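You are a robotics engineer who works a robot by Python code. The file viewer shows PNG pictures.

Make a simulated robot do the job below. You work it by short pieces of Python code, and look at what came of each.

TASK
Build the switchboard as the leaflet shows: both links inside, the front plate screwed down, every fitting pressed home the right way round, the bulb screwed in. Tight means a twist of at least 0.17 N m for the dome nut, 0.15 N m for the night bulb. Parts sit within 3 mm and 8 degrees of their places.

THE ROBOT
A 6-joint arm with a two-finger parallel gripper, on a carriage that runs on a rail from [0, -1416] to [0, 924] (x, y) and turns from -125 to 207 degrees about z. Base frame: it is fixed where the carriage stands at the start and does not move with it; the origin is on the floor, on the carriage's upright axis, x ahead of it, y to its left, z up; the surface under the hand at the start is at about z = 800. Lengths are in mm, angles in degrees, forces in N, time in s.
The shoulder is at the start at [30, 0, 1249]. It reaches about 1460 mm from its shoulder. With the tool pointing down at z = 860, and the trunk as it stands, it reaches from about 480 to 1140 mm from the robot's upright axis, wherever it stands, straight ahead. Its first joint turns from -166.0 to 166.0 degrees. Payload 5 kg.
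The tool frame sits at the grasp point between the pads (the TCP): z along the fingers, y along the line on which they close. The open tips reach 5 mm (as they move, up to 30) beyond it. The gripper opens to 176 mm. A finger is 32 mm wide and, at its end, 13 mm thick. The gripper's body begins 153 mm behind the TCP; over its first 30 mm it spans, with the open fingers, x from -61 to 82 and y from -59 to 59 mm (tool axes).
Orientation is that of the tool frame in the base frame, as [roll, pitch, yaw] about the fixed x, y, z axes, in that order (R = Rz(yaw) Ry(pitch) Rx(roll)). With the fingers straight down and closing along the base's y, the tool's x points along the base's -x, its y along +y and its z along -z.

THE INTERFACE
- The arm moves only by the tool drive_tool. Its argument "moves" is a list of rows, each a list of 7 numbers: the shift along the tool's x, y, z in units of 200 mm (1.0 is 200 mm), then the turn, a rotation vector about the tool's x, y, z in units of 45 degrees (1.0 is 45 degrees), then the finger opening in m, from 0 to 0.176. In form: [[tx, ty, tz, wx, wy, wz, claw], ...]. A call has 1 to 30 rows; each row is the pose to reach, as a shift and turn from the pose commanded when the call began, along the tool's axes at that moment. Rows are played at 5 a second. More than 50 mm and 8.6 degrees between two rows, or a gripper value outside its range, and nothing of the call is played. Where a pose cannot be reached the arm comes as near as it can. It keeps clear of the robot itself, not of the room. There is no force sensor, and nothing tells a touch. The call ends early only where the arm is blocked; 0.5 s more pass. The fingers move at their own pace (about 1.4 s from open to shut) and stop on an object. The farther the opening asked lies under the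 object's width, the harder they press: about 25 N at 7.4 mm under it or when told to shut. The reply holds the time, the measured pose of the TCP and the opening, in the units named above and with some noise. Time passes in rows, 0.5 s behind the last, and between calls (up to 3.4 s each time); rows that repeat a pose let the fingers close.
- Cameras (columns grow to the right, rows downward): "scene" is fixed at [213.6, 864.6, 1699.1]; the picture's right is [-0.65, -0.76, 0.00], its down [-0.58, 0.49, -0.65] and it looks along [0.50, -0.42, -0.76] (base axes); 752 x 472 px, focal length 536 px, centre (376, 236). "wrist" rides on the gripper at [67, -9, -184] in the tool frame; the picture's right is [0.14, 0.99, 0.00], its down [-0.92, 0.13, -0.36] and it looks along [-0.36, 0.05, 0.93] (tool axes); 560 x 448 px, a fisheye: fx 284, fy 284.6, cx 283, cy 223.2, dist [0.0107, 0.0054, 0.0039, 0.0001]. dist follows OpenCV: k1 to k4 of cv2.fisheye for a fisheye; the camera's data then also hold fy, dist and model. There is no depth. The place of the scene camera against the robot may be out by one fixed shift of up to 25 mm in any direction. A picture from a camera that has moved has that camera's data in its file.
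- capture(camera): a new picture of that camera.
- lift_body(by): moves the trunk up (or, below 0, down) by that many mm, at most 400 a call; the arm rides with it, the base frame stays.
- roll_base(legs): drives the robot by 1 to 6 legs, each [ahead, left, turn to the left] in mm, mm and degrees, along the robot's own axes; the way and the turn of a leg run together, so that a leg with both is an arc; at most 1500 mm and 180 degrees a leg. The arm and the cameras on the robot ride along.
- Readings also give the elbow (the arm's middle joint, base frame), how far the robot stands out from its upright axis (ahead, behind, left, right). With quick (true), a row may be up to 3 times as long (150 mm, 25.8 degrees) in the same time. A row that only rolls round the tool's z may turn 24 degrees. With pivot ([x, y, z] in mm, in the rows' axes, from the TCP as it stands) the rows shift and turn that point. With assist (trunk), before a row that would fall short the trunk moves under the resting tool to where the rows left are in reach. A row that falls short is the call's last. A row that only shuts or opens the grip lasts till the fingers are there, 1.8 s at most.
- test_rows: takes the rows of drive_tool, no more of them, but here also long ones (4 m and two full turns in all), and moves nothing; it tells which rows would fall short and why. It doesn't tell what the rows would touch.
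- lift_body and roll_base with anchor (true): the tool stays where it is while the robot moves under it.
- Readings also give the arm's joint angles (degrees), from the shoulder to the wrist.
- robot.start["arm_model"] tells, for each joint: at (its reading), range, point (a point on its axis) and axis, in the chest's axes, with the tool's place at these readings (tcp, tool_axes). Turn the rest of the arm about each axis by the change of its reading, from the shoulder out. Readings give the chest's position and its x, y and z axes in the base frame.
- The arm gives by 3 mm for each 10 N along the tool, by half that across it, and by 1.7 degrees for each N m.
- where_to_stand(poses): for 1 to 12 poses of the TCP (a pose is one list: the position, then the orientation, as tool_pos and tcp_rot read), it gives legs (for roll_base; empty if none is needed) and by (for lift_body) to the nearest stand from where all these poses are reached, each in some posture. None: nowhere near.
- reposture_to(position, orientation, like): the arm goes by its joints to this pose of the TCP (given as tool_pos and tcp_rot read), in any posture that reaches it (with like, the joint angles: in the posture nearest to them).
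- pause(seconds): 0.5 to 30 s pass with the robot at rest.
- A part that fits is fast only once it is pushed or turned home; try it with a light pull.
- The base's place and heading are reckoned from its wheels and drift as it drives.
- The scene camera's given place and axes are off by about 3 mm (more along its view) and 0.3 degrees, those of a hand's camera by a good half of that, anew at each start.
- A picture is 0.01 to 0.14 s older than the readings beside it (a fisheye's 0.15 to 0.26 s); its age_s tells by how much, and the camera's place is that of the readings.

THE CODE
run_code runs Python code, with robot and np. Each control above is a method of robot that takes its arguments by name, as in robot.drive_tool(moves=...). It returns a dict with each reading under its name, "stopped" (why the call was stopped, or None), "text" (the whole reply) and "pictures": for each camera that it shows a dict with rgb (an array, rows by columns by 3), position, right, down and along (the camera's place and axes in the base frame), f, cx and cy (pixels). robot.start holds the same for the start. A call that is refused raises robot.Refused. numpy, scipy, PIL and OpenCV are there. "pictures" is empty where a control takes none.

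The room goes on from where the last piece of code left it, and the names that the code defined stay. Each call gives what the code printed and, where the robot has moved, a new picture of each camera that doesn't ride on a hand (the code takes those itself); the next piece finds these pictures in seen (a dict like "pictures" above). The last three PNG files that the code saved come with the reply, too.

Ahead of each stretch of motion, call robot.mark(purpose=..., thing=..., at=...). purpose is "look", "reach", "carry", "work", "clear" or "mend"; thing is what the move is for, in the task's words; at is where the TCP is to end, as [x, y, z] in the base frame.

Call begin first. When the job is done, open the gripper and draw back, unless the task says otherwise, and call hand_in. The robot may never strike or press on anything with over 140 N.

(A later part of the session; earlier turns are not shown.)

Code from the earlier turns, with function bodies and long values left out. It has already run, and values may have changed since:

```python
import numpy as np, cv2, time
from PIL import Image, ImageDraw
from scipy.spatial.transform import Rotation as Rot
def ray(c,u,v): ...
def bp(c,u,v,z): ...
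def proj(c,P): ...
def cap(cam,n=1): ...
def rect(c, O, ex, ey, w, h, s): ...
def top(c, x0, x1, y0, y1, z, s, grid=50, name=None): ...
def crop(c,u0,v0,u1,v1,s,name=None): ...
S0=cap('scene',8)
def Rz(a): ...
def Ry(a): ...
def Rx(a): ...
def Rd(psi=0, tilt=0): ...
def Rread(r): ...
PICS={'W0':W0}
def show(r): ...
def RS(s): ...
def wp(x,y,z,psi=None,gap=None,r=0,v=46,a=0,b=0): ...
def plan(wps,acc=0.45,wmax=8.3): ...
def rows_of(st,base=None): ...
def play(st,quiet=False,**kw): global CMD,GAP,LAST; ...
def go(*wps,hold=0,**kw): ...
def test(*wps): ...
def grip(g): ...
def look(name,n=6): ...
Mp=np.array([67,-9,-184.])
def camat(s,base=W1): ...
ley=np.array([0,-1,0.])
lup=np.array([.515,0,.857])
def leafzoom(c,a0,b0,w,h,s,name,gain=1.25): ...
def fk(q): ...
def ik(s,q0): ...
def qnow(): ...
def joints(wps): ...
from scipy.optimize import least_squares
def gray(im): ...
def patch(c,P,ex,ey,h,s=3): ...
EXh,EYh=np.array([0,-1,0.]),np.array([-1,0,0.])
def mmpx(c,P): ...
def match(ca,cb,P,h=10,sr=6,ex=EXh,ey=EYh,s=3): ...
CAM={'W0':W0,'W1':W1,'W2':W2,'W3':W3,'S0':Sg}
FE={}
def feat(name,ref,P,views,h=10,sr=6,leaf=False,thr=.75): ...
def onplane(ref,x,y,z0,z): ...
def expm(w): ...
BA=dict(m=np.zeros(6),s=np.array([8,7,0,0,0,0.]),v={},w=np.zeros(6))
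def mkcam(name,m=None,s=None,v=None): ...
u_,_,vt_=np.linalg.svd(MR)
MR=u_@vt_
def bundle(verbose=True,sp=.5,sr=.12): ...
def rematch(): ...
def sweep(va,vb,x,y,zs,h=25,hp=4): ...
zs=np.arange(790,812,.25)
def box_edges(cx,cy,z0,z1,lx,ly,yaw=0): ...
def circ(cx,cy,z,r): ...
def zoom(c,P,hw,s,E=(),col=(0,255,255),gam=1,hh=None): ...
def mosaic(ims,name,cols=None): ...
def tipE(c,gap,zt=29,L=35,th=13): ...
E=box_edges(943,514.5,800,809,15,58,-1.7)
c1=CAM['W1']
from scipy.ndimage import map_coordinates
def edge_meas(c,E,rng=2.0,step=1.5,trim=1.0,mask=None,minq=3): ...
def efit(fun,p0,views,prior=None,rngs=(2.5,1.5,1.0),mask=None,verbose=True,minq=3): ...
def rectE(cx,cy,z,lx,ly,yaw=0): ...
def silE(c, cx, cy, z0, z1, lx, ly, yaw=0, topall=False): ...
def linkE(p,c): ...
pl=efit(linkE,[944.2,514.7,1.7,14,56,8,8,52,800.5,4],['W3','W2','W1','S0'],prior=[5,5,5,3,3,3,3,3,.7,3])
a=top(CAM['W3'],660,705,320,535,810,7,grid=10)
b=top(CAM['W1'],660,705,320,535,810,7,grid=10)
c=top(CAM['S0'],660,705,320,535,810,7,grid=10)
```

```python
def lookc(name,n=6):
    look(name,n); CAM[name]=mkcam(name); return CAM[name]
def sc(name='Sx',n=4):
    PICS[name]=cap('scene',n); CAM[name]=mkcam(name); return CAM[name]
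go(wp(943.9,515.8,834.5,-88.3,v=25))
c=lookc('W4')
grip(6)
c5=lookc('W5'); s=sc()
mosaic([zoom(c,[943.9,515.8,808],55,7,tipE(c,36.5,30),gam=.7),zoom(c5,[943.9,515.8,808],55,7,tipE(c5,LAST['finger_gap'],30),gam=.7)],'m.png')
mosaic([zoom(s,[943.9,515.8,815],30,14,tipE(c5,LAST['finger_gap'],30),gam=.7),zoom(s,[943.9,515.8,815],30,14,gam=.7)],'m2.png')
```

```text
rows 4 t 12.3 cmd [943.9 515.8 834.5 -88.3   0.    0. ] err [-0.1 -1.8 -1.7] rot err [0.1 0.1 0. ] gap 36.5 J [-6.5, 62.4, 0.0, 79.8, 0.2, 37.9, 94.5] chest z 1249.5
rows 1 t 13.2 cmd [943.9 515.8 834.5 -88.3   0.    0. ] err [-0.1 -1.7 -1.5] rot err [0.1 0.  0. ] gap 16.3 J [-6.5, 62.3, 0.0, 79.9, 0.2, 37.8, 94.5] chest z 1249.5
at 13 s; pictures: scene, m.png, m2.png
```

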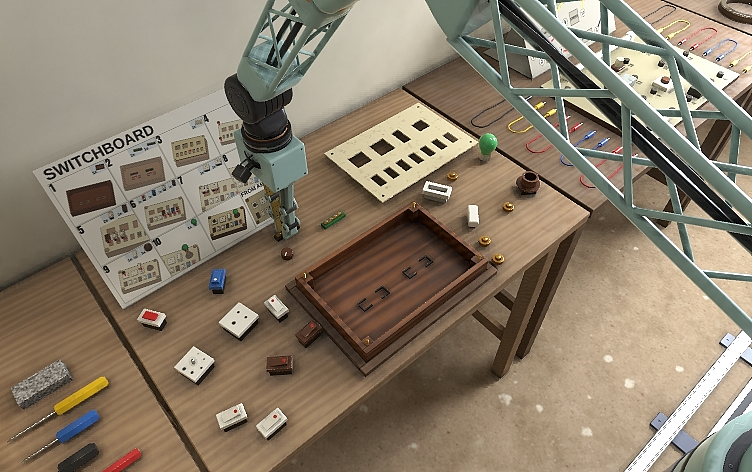

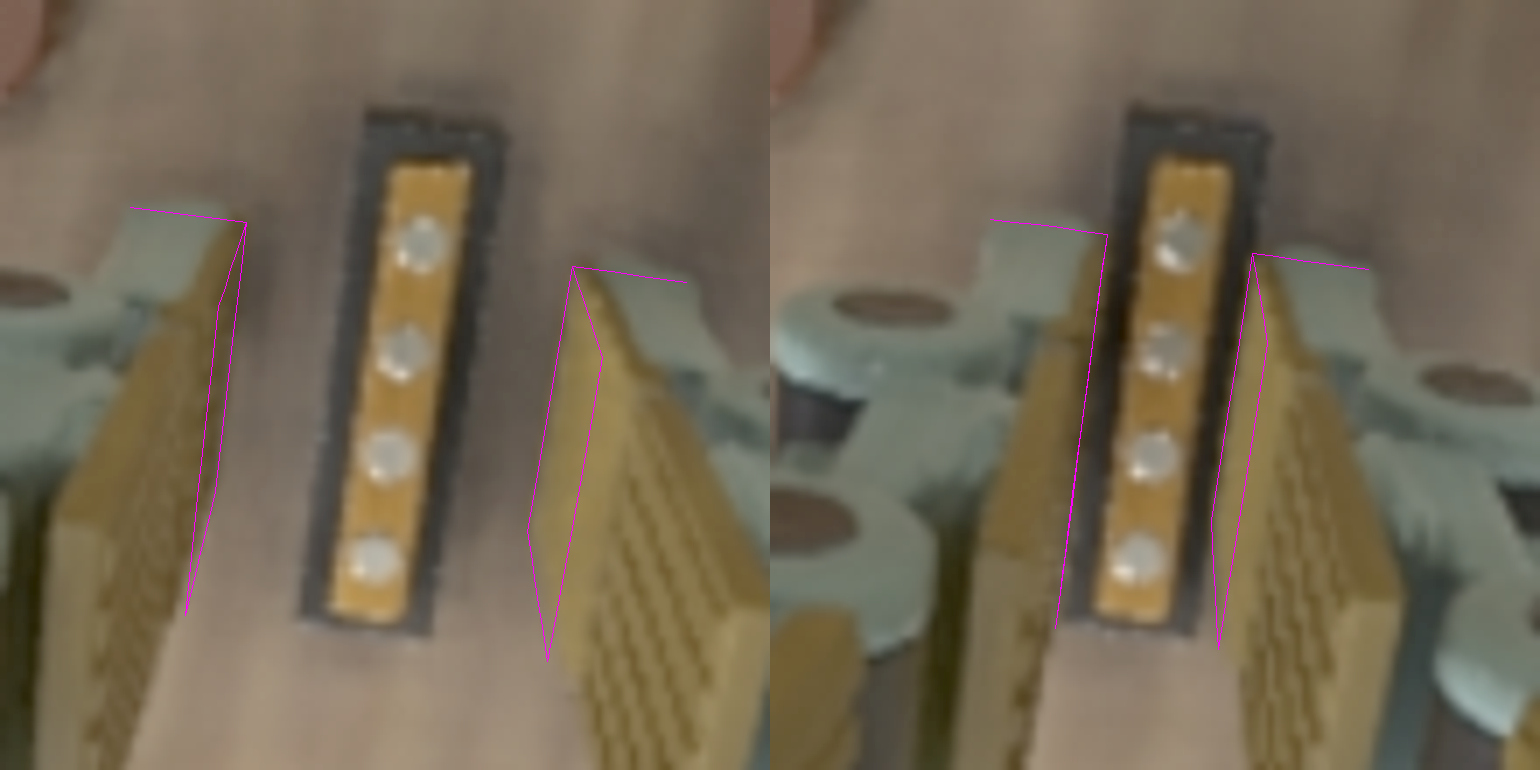

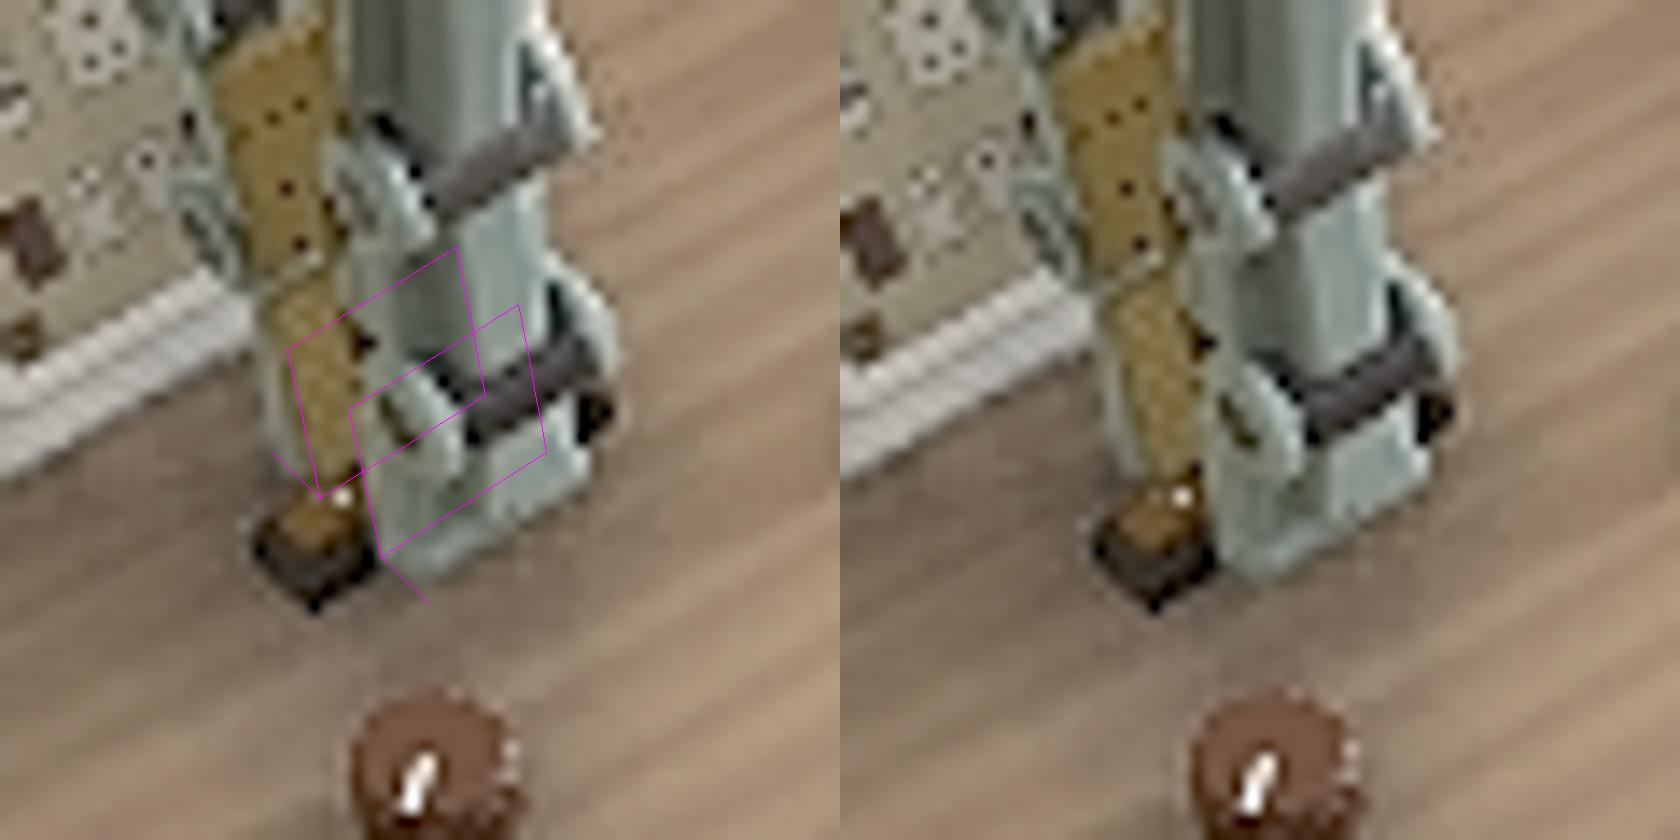

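```python
GONE=set()
def inview(c,P,h):
    uv=proj(c,np.array(P)+np.array([[h,h,0],[h,-h,0],[-h,h,0],[-h,-h,0]]))
    return (uv[:,0]>2).all() and (uv[:,0]<557).all() and (uv[:,1]>2).all() and (uv[:,1]<370).all() and (np.hypot(uv[:,0]-283,uv[:,1]-223)<322).all()
def localize(name,thr=.88,sr=4,verbose=True,add=True):
    c=CAM[name]; Ps=[];UV=[];ks=[]
    for k,f in FE.items():
        if k in GONE or not inview(c,f['P'],f['h']): continue
        ex,ey=(ley,-lup) if f['leaf'] else (EXh,EYh)
        uv,q=match(CAM[f['ref']],c,f['P'],f['h'],sr,ex,ey)
        if uv is not None and q>thr: Ps.append(f['P']);UV.append(uv);ks.append(k)
    if len(ks)<2: print(name,'too few',ks); return c
    Ps=np.array(Ps);UV=np.array(UV)
    def res(v):
        e=(proj(mkcam(name,v=v),Ps)-UV).ravel()/.15; return np.r_[np.sign(e)*np.sqrt(np.log1p(e*e)),v[:3]/1.,v[3:]/.2]
    v=least_squares(lambda v:np.r_[(proj(mkcam(name,v=v),Ps)-UV).ravel()/.5,v[:3]/1.,v[3:]/.2],np.zeros(6),loss='soft_l1').x
    v=least_squares(res,v).x; BA['v'][name]=v; CAM[name]=mkcam(name)
    e=np.linalg.norm(proj(CAM[name],Ps)-UV,axis=1)
    if add:
        for k,uv,ee in zip(ks,UV,e):
            if ee<.6: FE[k]['o'][name]=uv
    if verbose:
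        with np.printoptions(precision=2): print(name,len(ks),'features, med %.2f'%np.median(e),'pose corr',v)
    return CAM[name]
FE.pop('blk',None)
def tri(obs):
    A=np.zeros((3,3));b=np.zeros(3)
    for n,uv in obs.items():
        c=CAM[n]; d=ray(c,*uv); w=1/mmpx(c,[750,450,810])**2; M=(np.eye(3)-np.outer(d,d))*w; A+=M;b+=M@c['position']
    return np.linalg.solve(A,b)
k=2.6
for n,uv,z,h,vs in [('knob',(577,367),818,9,['S0','W4','W5']),('dotW',(326,94),828,7,['S0','W4','W5']),('dotB',(124,184),828,7,['S0','W1','W4','W5']),('jig_fl',(426,230),808,12,['S0','W4','W5'])]:
    print(n,feat(n,'W3',bp(CAM['W3'],uv[0]/k-.3,uv[1]/k-.3,z),vs,h=h,sr=7))
for n in ['br0','br1','br2','br3']: FE[n]['ref']='W3'; FE[n]['views']=None
for n in ['W4','W5']: localize(n)
bundle()
for n in ['knob','dotW','dotB','jig_fl','br0','br1','br2','br3']:
    if n in FE: print(n,FE[n]['P'],list(FE[n]['o']))
for n in ['W3','W4','W5']:
    c=PICS[n]; print(n,'cam reading - cmd',c['position']-camat(c['cmd'])['position'],'tp',c['tp']-c['cmd'][:3])
```

```text
knob  S0:0.68 W4:0.99 W5:0.98
dotW  S0:0.44 W4:1.00 W5:0.99
dotB  S0:0.16 W1:0.00 W4:0.96 W5:0.96
jig_fl  S0:0.66 W4:0.98 W5:0.98
W4 13 features, med 0.28 pose corr [-0.61 -0.62 -0.61  0.17  0.2   0.2 ]
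W5 13 features, med 0.45 pose corr [-1.04 -0.86 -0.72 -0.01 -0.14  0.16]
mount [-0.34  0.86 -0.41 -0.05  0.11 -0.09] sd [0.85 0.82 1.34 0.1  0.1  0.12]
scene [ 8.33 -2.6  -0.41  0.45 -0.11 -0.07] sd [2.8  2.68 3.   0.11 0.15 0.13]
S0 31 rms 0.06 
W0 12 rms 0.04 [ 0.34  0.46  0.23  0.09 -0.11  0.05]
W1 22 rms 0.10 [-0.01  0.04  0.2  -0.04 -0.08 -0.04]
W2 17 rms 0.08 [-1.04 -0.53  1.17 -0.12  0.53 -0.04]
W3 17 rms 0.08 [ 0.62  0.51  0.06 -0.08 -0.06 -0.12]
W4 13 rms 0.06 [-0.12 -0.19 -0.09  0.03  0.09  0.08]
W5 12 rms 0.05 [-0.42 -0.35 -0.32  0.12 -0.07  0.08]
knob [886.3 556.3 817. ] ['W3', 'W4', 'W5']
dotW [789.  648.5 834.2] ['W3', 'W4', 'W5']
dotB [693.3 623.3 833.5] ['W3', 'W4', 'W5']
jig_fl [820.6 602.2 804.1] ['W3', 'W4', 'W5']
br0 [682.5 511.  809.3] ['W1', 'W3', 'W4', 'W5']
br1 [682.6 463.9 809.5] ['W1', 'S0', 'W3', 'W4', 'W5']
br2 [682.4 388.8 810.4] ['W1', 'W3', 'W0', 'W4', 'W5']
br3 [682.4 344.1 809.6] ['W1', 'S0', 'W3', 'W0']
W3 cam reading - cmd [-0.8 -1.3 -1.3] tp [0.1 0.9 0.5]
W4 cam reading - cmd [-0.2 -2.2 -1.9] tp [-0.1 -1.8 -1.7]
W5 cam reading - cmd [-0.3 -2.2 -1.8] tp [-0.1 -1.7 -1.5]
at 13 s; pictures: none, as the robot has not moved
```

```python
pl=efit(linkE,[943.9,516.3,1.7,15.5,56,10.6,7.8,52,801,2.5],['W3','W2','W1','S0','W4'],prior=[5,5,5,3,3,3,3,3,.7,3])
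def stripE(p,c,z=None): return rectE(p[0],p[1],ZS,p[3],p[4],p[2])
ZS=pl[8]+pl[5]+pl[9]
for n in ['W3','W4','W5']: q=efit(stripE,[pl[0],pl[1],pl[2],8,52],[n])
c=CAM['W5']; held=c['toolR'].T@(np.array([q[0],q[1],ZS])-c['toolp']); print('held',held,'ZS',ZS)
robot.mark(purpose='carry',thing='black link',at=[682,486.5,842.5])
go(wp(943.9,515.8,915,-88.3,r=45),wp(682.2,486.5,915,-90,r=45),wp(682.2,486.5,858,-90,v=30))
c=lookc('W6'); c=localize('W6')
crop(c,0,0,560,448,2.6,'w.png')
top(c,650,715,320,545,812,7,grid=5,name='top1.png')
```

```text
fit [944.42 516.3    1.63  15.38  58.89   8.5    7.96  51.7  802.23   3.85] sd [0.02 0.05 0.05 0.05 0.12 0.23 0.05 0.23 0.15 0.22] [(169, 0.19), (126, 0.17), (47, 0.44), (51, 0.25), (201, 0.16)]
fit [944.42 516.25   1.69   8.09  52.15] sd [0.04 0.11 0.14 0.07 0.21] [(75, 0.17)]
fit [944.34 516.05   1.6    8.06  51.82] sd [0.03 0.1  0.1  0.05 0.2 ] [(94, 0.15)]
fit [943.33 515.92   2.14   8.05  51.88] sd [0.03 0.08 0.1  0.05 0.17] [(93, 0.14)]
held [ 0.4 -0.2 19.6] ZS 814.5740551947991
rows 11 t 15.7 cmd [682.2 486.5 858.  -90.    0.    0. ] err [ 0.2  0.2 -0.2] rot err [ 0.1 -0.1  0.2] gap 16.3 J [-6.6, 48.9, 0.0, 119.7, 0.7, 11.4, 95.6] chest z 1249.5
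W6 too few []
at 16 s; pictures: scene, w.png, top1.png
```

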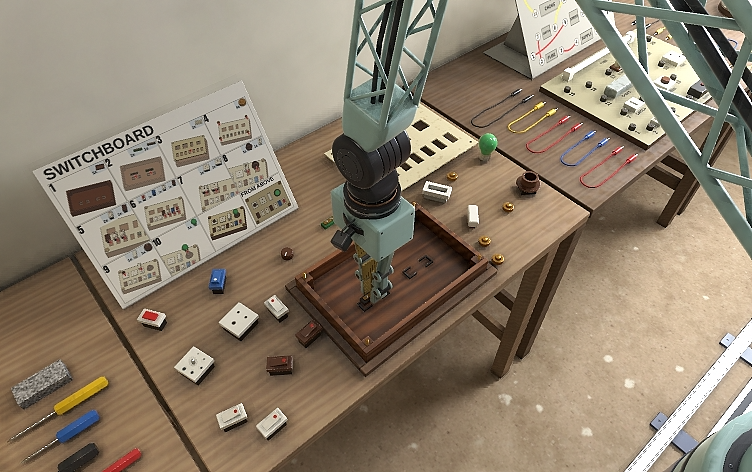

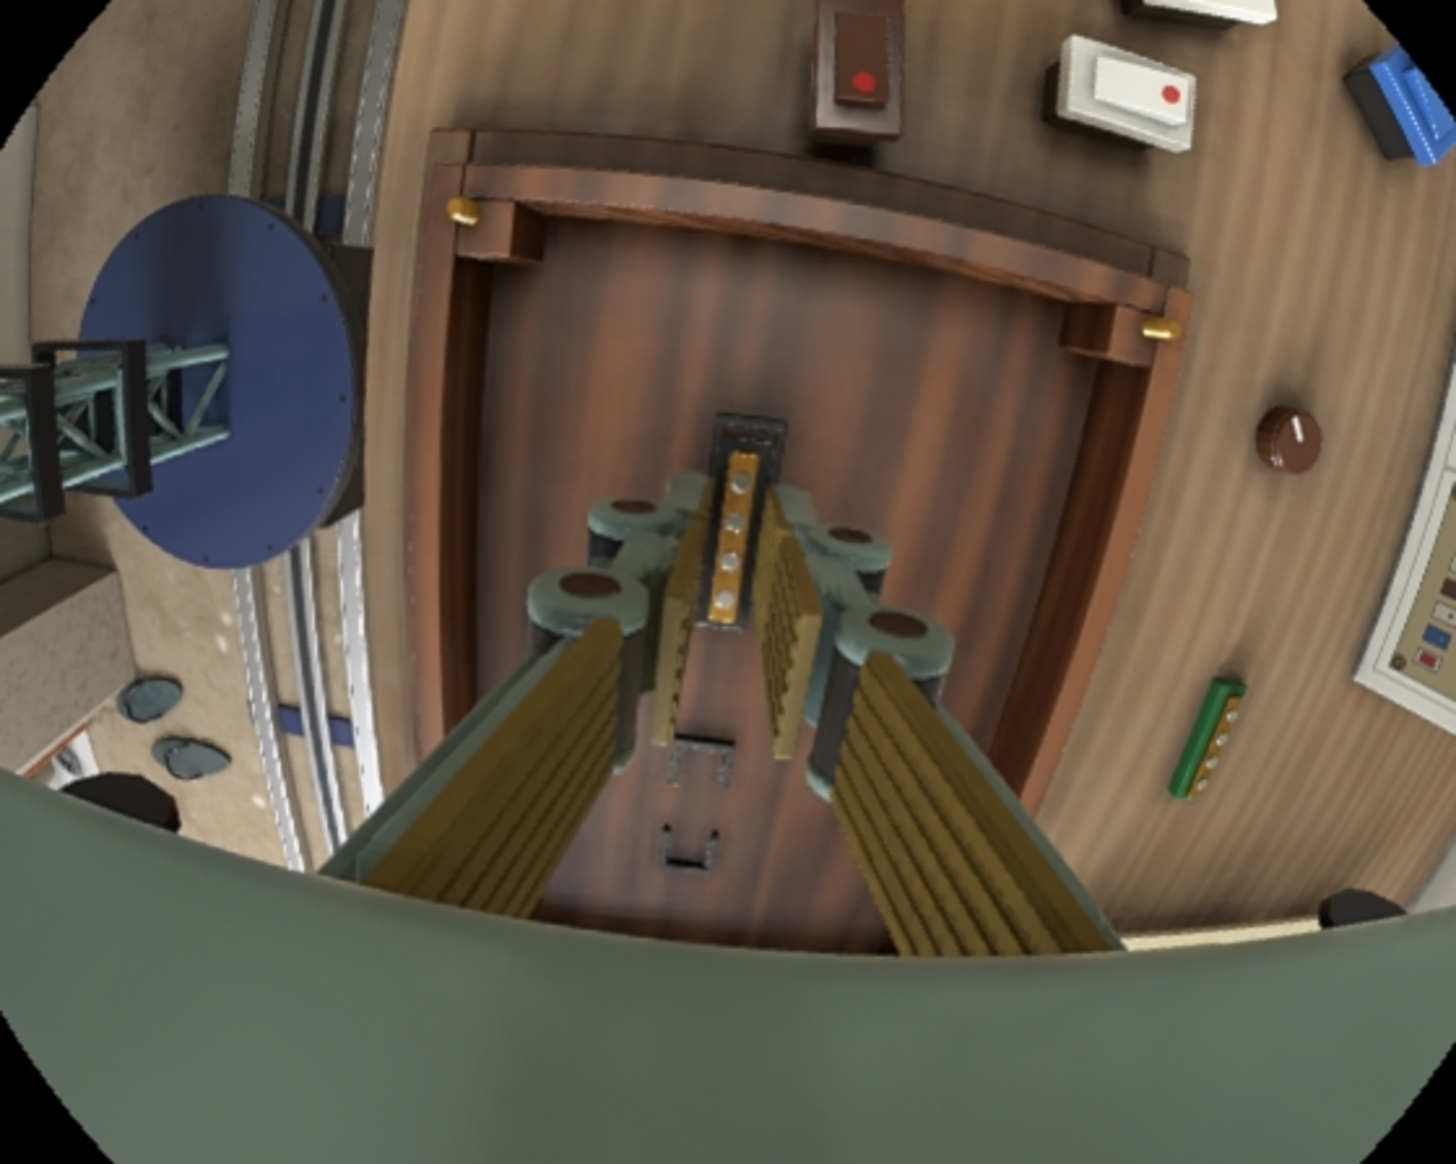

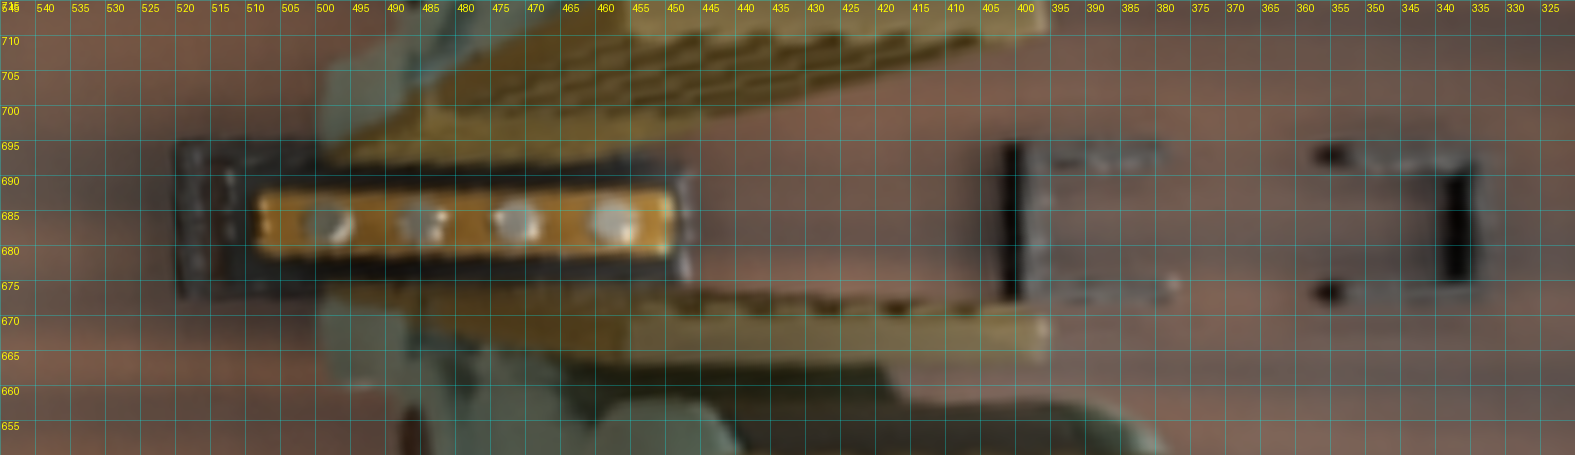

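```python
def gmask(c,P):
    # true if P is not hidden by the gripper (rough)
    if c.get('model')!='fisheye': return True
    u,v=proj(c,P)
    if v>292+70*(1-((u-350)/350)**2) or np.hypot(u-283,v-223)>318: return False
    R=c['toolR']; o=R.T@(c['position']-c['toolp']); q=R.T@(np.array(P)-c['toolp']); g=c.get('gap',176)/2
    zt=30 if g<60 else 5
    for t in np.linspace(zt,-140,35):
        if t>q[2]: continue
        p=o+(q-o)*(t-o[2])/(q[2]-o[2]); d=zt-t
        if d<95: lo,hi=g-1+.06*d,g+15+.22*d
        else: lo,hi=min(g,8),max(g+38,50)
        if abs(p[0])<(17.5 if d<40 else 24) and lo<abs(p[1])<hi: return False
    return True
def rimE(p,c): return rectE(p[0],p[1],p[3],p[4],p[5],p[2])+[e for e in shr(rectE(p[0],p[1],p[3],p[4]-2*p[6],p[5]-2*p[6],p[2]),18)]
def shr(E,d):
    out=[]
    for a,b in E:
        u=(b-a)/np.linalg.norm(b-a); out.append((a+u*d,b-u*d))
    return out
pb=np.array([695,426,0,844,220,320,10.])
for rr in [(5,3,2),(2,1.5,1)]: pb=efit(rimE,pb,['W1','W3','W5','S0','W6'],rngs=rr,mask=gmask)
for n in ['W1','W3','W5','S0','W6']: efit(rimE,pb,[n],prior=[3,3,1,.01,.01,.01,.01],rngs=(2,1),mask=gmask)
def brE(p,c,which=(0,1,2,3)):
    # p: x,y of left holder, yaw, pitch, half length, half width, wall, z0, z1, arm
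    E=[]; Rm=Rz(p[2])
    for k in which:
        C=np.array([p[0],p[1],0])+Rm@np.array([0,-p[3]*(k//2),0]); sg=1 if k%2==0 else -1
        L,W,t=p[4],p[5],p[6]; A=L-p[9]
        for a,b,n in [((-W,L),(W,L),(0,1)),((W,L),(W,A),(1,0)),((-W,L),(-W,A),(-1,0)),((-W+t,L-t),(W-t,L-t),(0,-1)),((W-t,L-t),(W-t,A),(-1,0)),((-W+t,L-t),(-W+t,A),(1,0)),((W-t,A),(W,A),(0,-1)),((-W+t,A),(-W,A),(0,-1))]:
            a=C+Rm@np.array([a[0],sg*a[1],0]);b=C+Rm@np.array([b[0],sg*b[1],0]);n=Rm@np.array([n[0],sg*n[1],0])
            z=p[7] if (c['position']-a)@n>0 else p[8]
            E.append((a+[0,0,z],b+[0,0,z]))
    return E
ph=efit(brE,[682.5,486.5,0,120,33.5,11.5,3,808.5,812.5,22],['W3','W4','W5','S0','W1'],prior=[2,2,.5,1,1,1,1,1,1,1],rngs=(1.5,1,1),mask=gmask)
ph6=efit(lambda p,c:brE(p,c,(2,3))+brE(p,c,(0,))[:3],ph+np.r_[1.2,np.zeros(9)],['W6'],prior=[2,2,.3,.5,.3,.3,.3,.3,.3,.3],rngs=(1.5,1,1),mask=gmask)
c=CAM['W6']; ZS=(c['toolp']+c['toolR']@held)[2]; q=efit(stripE,[682.1,486.9,.4,8,52],['W6'])
mosaic([zoom('W6',[683,440,810],60,8,brE(ph6,CAM['W6'])+stripE(q,c),gam=.6,hh=100)],'m.png')
I=zoom('W6',[695,470,844],200,3.5,rimE(pb,None),gam=.8,hh=170);I.save('m2.png')
```

```text
fit [694.59 425.62   0.07 845.87 219.96 320.19   9.59] sd [0.02 0.02 0.01 0.02 0.03 0.05 0.02] [(436, 0.28), (338, 0.2), (262, 0.14), (571, 0.17), (580, 0.43)]
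fit [694.6  425.64   0.07 845.88 219.98 320.24   9.61] sd [0.02 0.02 0.01 0.02 0.03 0.05 0.02] [(437, 0.27), (338, 0.19), (261, 0.13), (569, 0.16), (526, 0.37)]
fit [695.04 425.41   0.08 845.88 219.98 320.24   9.61] sd [0.04 0.04 0.02 0.01 0.01 0.01 0.01] [(434, 0.17)]
fit [694.78 425.59   0.21 845.87 219.98 320.24   9.62] sd [0.05 0.03 0.02 0.01 0.01 0.01 0.01] [(337, 0.16)]
fit [694.43 425.84  -0.03 845.88 219.98 320.24   9.62] sd [0.04 0.04 0.03 0.01 0.01 0.01 0.01] [(262, 0.1)]
fit [694.3  425.86   0.01 845.88 219.98 320.23   9.62] sd [0.03 0.05 0.02 0.01 0.01 0.01 0.01] [(570, 0.09)]
fit [694.41 425.18  -0.1  845.89 219.99 320.24   9.58] sd [0.04 0.02 0.02 0.01 0.01 0.01 0.01] [(534, 0.3)]
fit [682.26 486.01   0.   120.66  33.49  10.55   1.05 808.14 811.66  20.93] sd [0.06 0.06 0.03 0.08 0.07 0.06 0.12 0.08 0.07 0.13] [(147, 0.11), (150, 0.13), (151, 0.14), (95, 0.11), (93, 0.39)]
fit [682.95 485.55  -0.29 120.5   34.23  10.86   0.68 808.42 811.48  21.02] sd [0.07 0.15 0.07 0.16 0.11 0.09 0.14 0.25 0.25 0.29] [(83, 0.15)]
fit [682.03 486.95   0.24   7.99  52.18] sd [0.03 0.08 0.1  0.05 0.16] [(92, 0.14)]
at 16 s; pictures: m.png, m2.png
```

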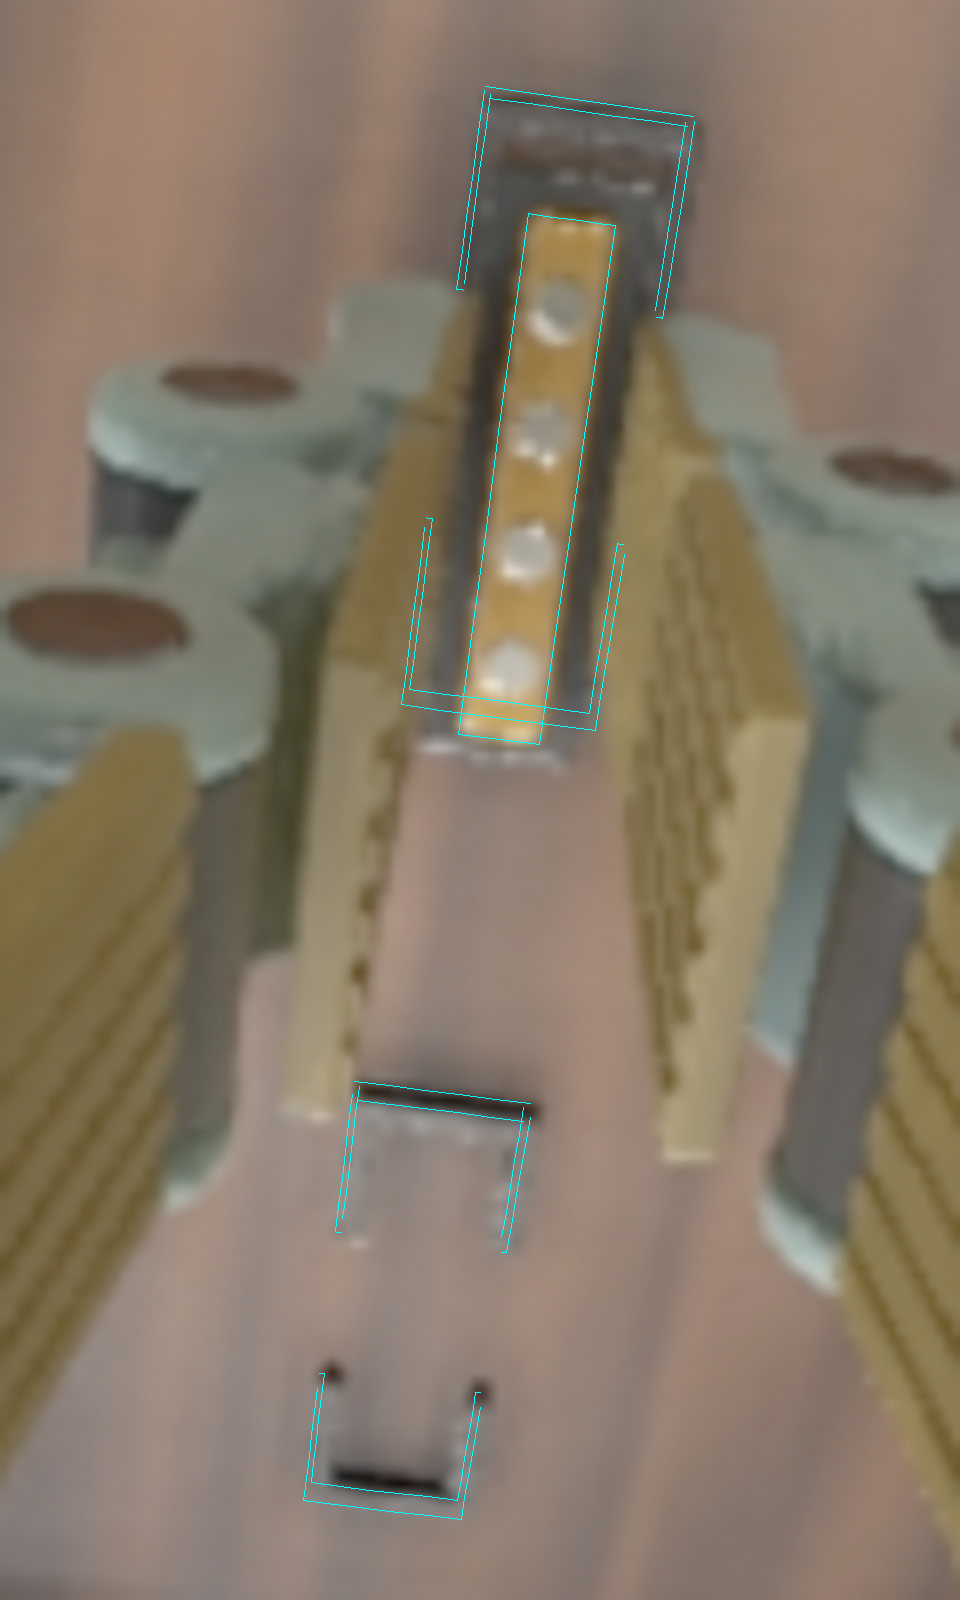

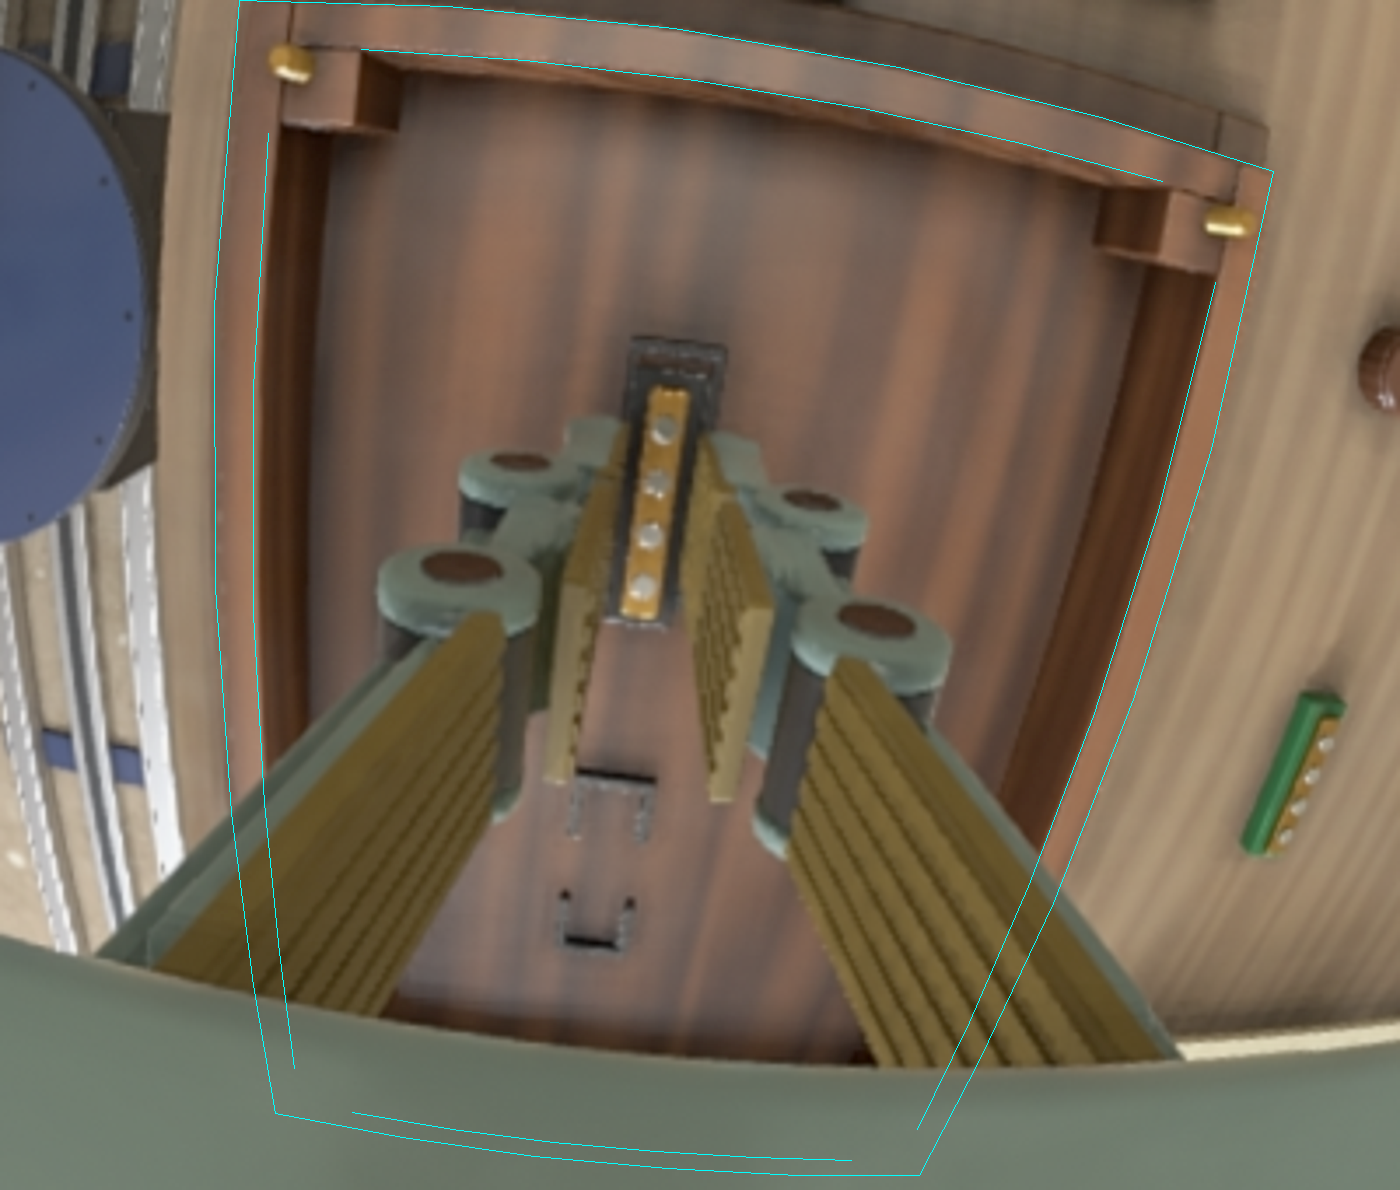

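```python
def eloc(name,Efun,rngs=(3,2,1.2),mask=gmask,sp=1.,sr=.25,verbose=True,minq=4):
    v=BA['v'].get(name,np.zeros(6)).copy()
    for rng in rngs:
        c=mkcam(name,v=v); E=Efun(c); M=edge_meas(c,E,rng,step=2,mask=mask,minq=minq)
        P=np.array([np.array(E[k][0])*(1-t)+np.array(E[k][1])*t for k,t,*_ in M]);U=np.array([m[2] for m in M]);N=np.array([m[3] for m in M])
        def res(v,sg=.25):
            e=((proj(mkcam(name,v=v),P)-U)*N).sum(1)/sg; return np.r_[np.sign(e)*np.sqrt(np.log1p(e*e))*.5,v[:3]/sp,v[3:]/sr]
        v=least_squares(lambda x:res(x,rng/4),v).x
    BA['v'][name]=v; CAM[name]=mkcam(name,v=v); e=((proj(CAM[name],P)-U)*N).sum(1)
    if verbose:
        with np.printoptions(precision=2): print(name,len(M),'edge pts, med %.2f'%np.median(np.abs(e)),'corr',v)
    return CAM[name]
PB=np.array([694.5,425.7,0,846,220,320.1,9.7]); PH=np.array([682.5,485.7,0,120,34,11.5,3,808,812,22])
c=eloc('W6',lambda c:rimE(PB,c))
print('link at',c['toolp']+c['toolR']@held)
a=top(c,660,705,320,535,812,7,grid=5);b=top(c,660,705,320,535,808,7,grid=5)
mosaic([a,b],'m2.png',1)
ZS=(c['toolp']+c['toolR']@held)[2]; q=efit(stripE,[682.1,486.9,.4,8,52],['W6'])
mosaic([zoom('W6',[683,440,810],45,9,brE(PH,CAM['W6']),gam=.6,hh=100)],'m.png')
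```

```text
W6 417 edge pts, med 0.24 corr [ 0.32  0.37 -0.54  0.26  0.12  0.17]
link at [682.3 487.4 837.9]
fit [682.31 487.43   0.41   7.99  52.1 ] sd [0.03 0.08 0.1  0.05 0.16] [(92, 0.14)]
at 16 s; pictures: m2.png, m.png
```

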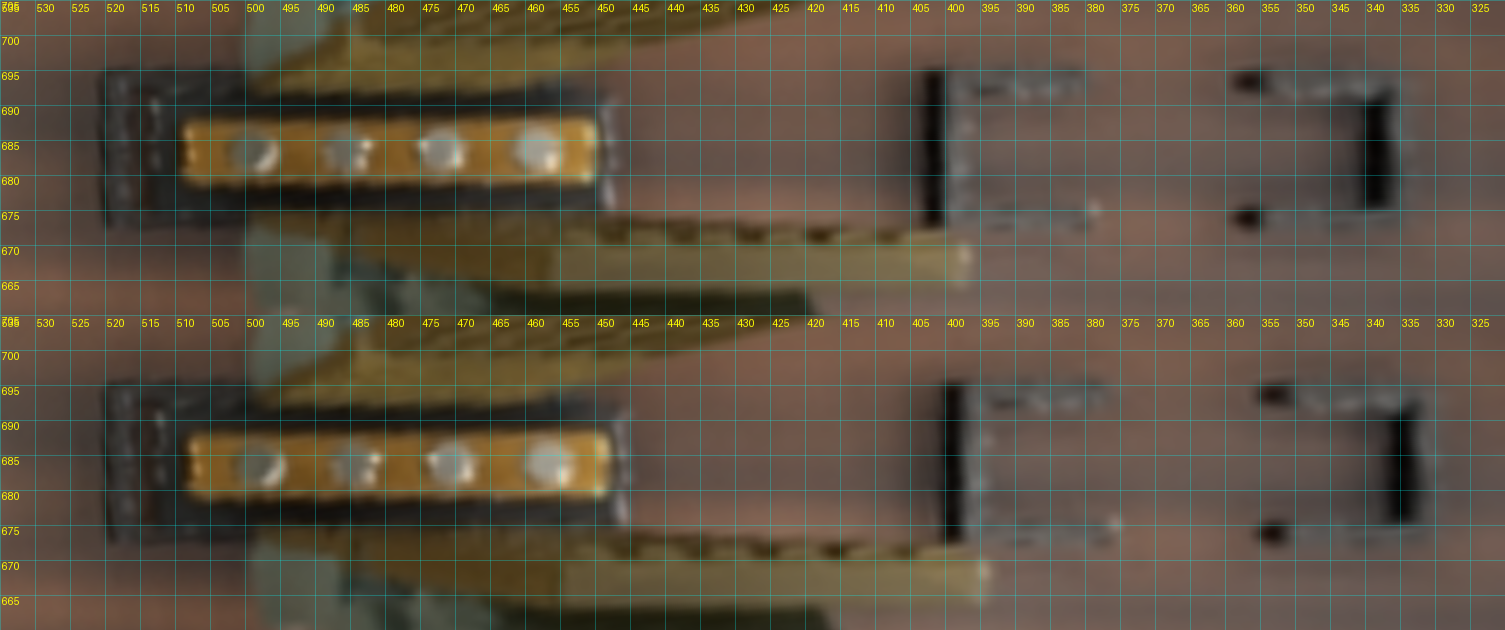

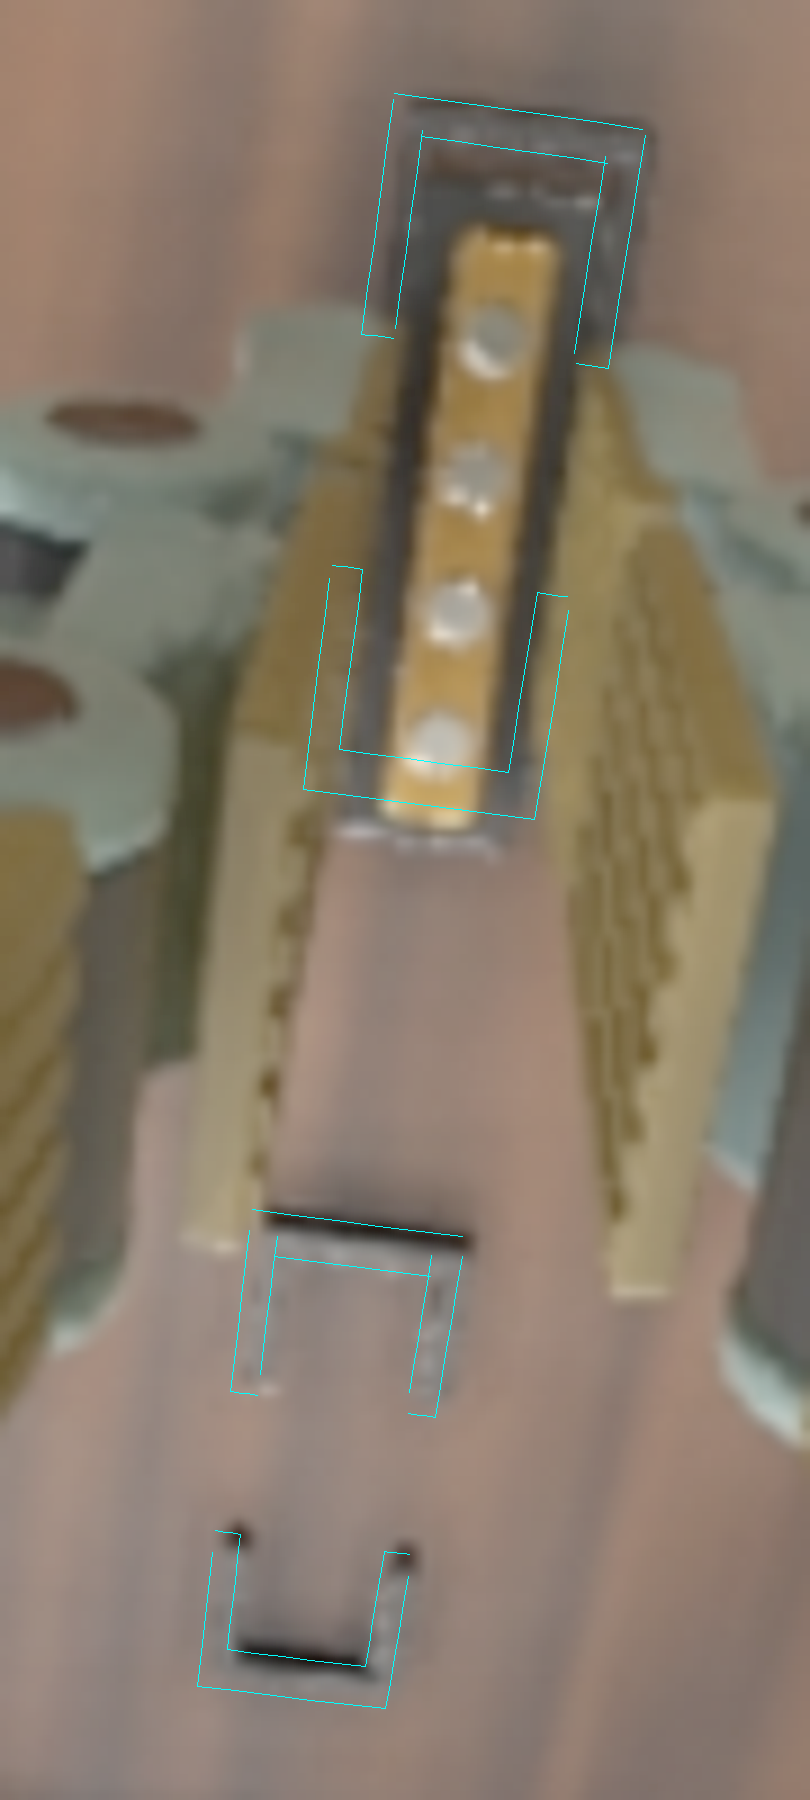

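```python
go(wp(683.7,484.9,851,-90.3,r=3,v=10),wp(683.7,484.9,841,v=5))
c=lookc('W7')
c=eloc('W7',lambda c:rimE(PB,c),rngs=(4,3,2,1.2))
ZS=(c['toolp']+c['toolR']@held)[2]; q=efit(stripE,[683.1,486.,.1,8,52],['W7']); print(c['toolp']+c['toolR']@held)
s=sc()
mosaic([zoom('W7',[683,480,810],45,9,gam=.55,hh=55),zoom(s,[683,490,812],22,18,gam=.6,hh=27)],'m.png')
I=zoom('W7',[695,470,844],200,3.5,rimE(PB,None),gam=.8,hh=170);I.save('m2.png')
```

```text
rows 3 t 16.6 cmd [683.7 484.9 841.  -90.3   0.    0. ] err [-0.9 -1.2 -0.5] rot err [0.  0.1 0. ] gap 16.3 J [-6.5, 50.3, 0.0, 119.2, 0.7, 10.5, 95.9] chest z 1249.6
W7 497 edge pts, med 0.35 corr [-0.44  0.7   2.47  0.17 -0.09  0.03]
fit [683.11 486.12  -0.05   7.97  52.07] sd [0.03 0.08 0.1  0.05 0.16] [(93, 0.14)]
[683.1 486.1 823.9]
at 17 s; pictures: scene, m.png, m2.png
```

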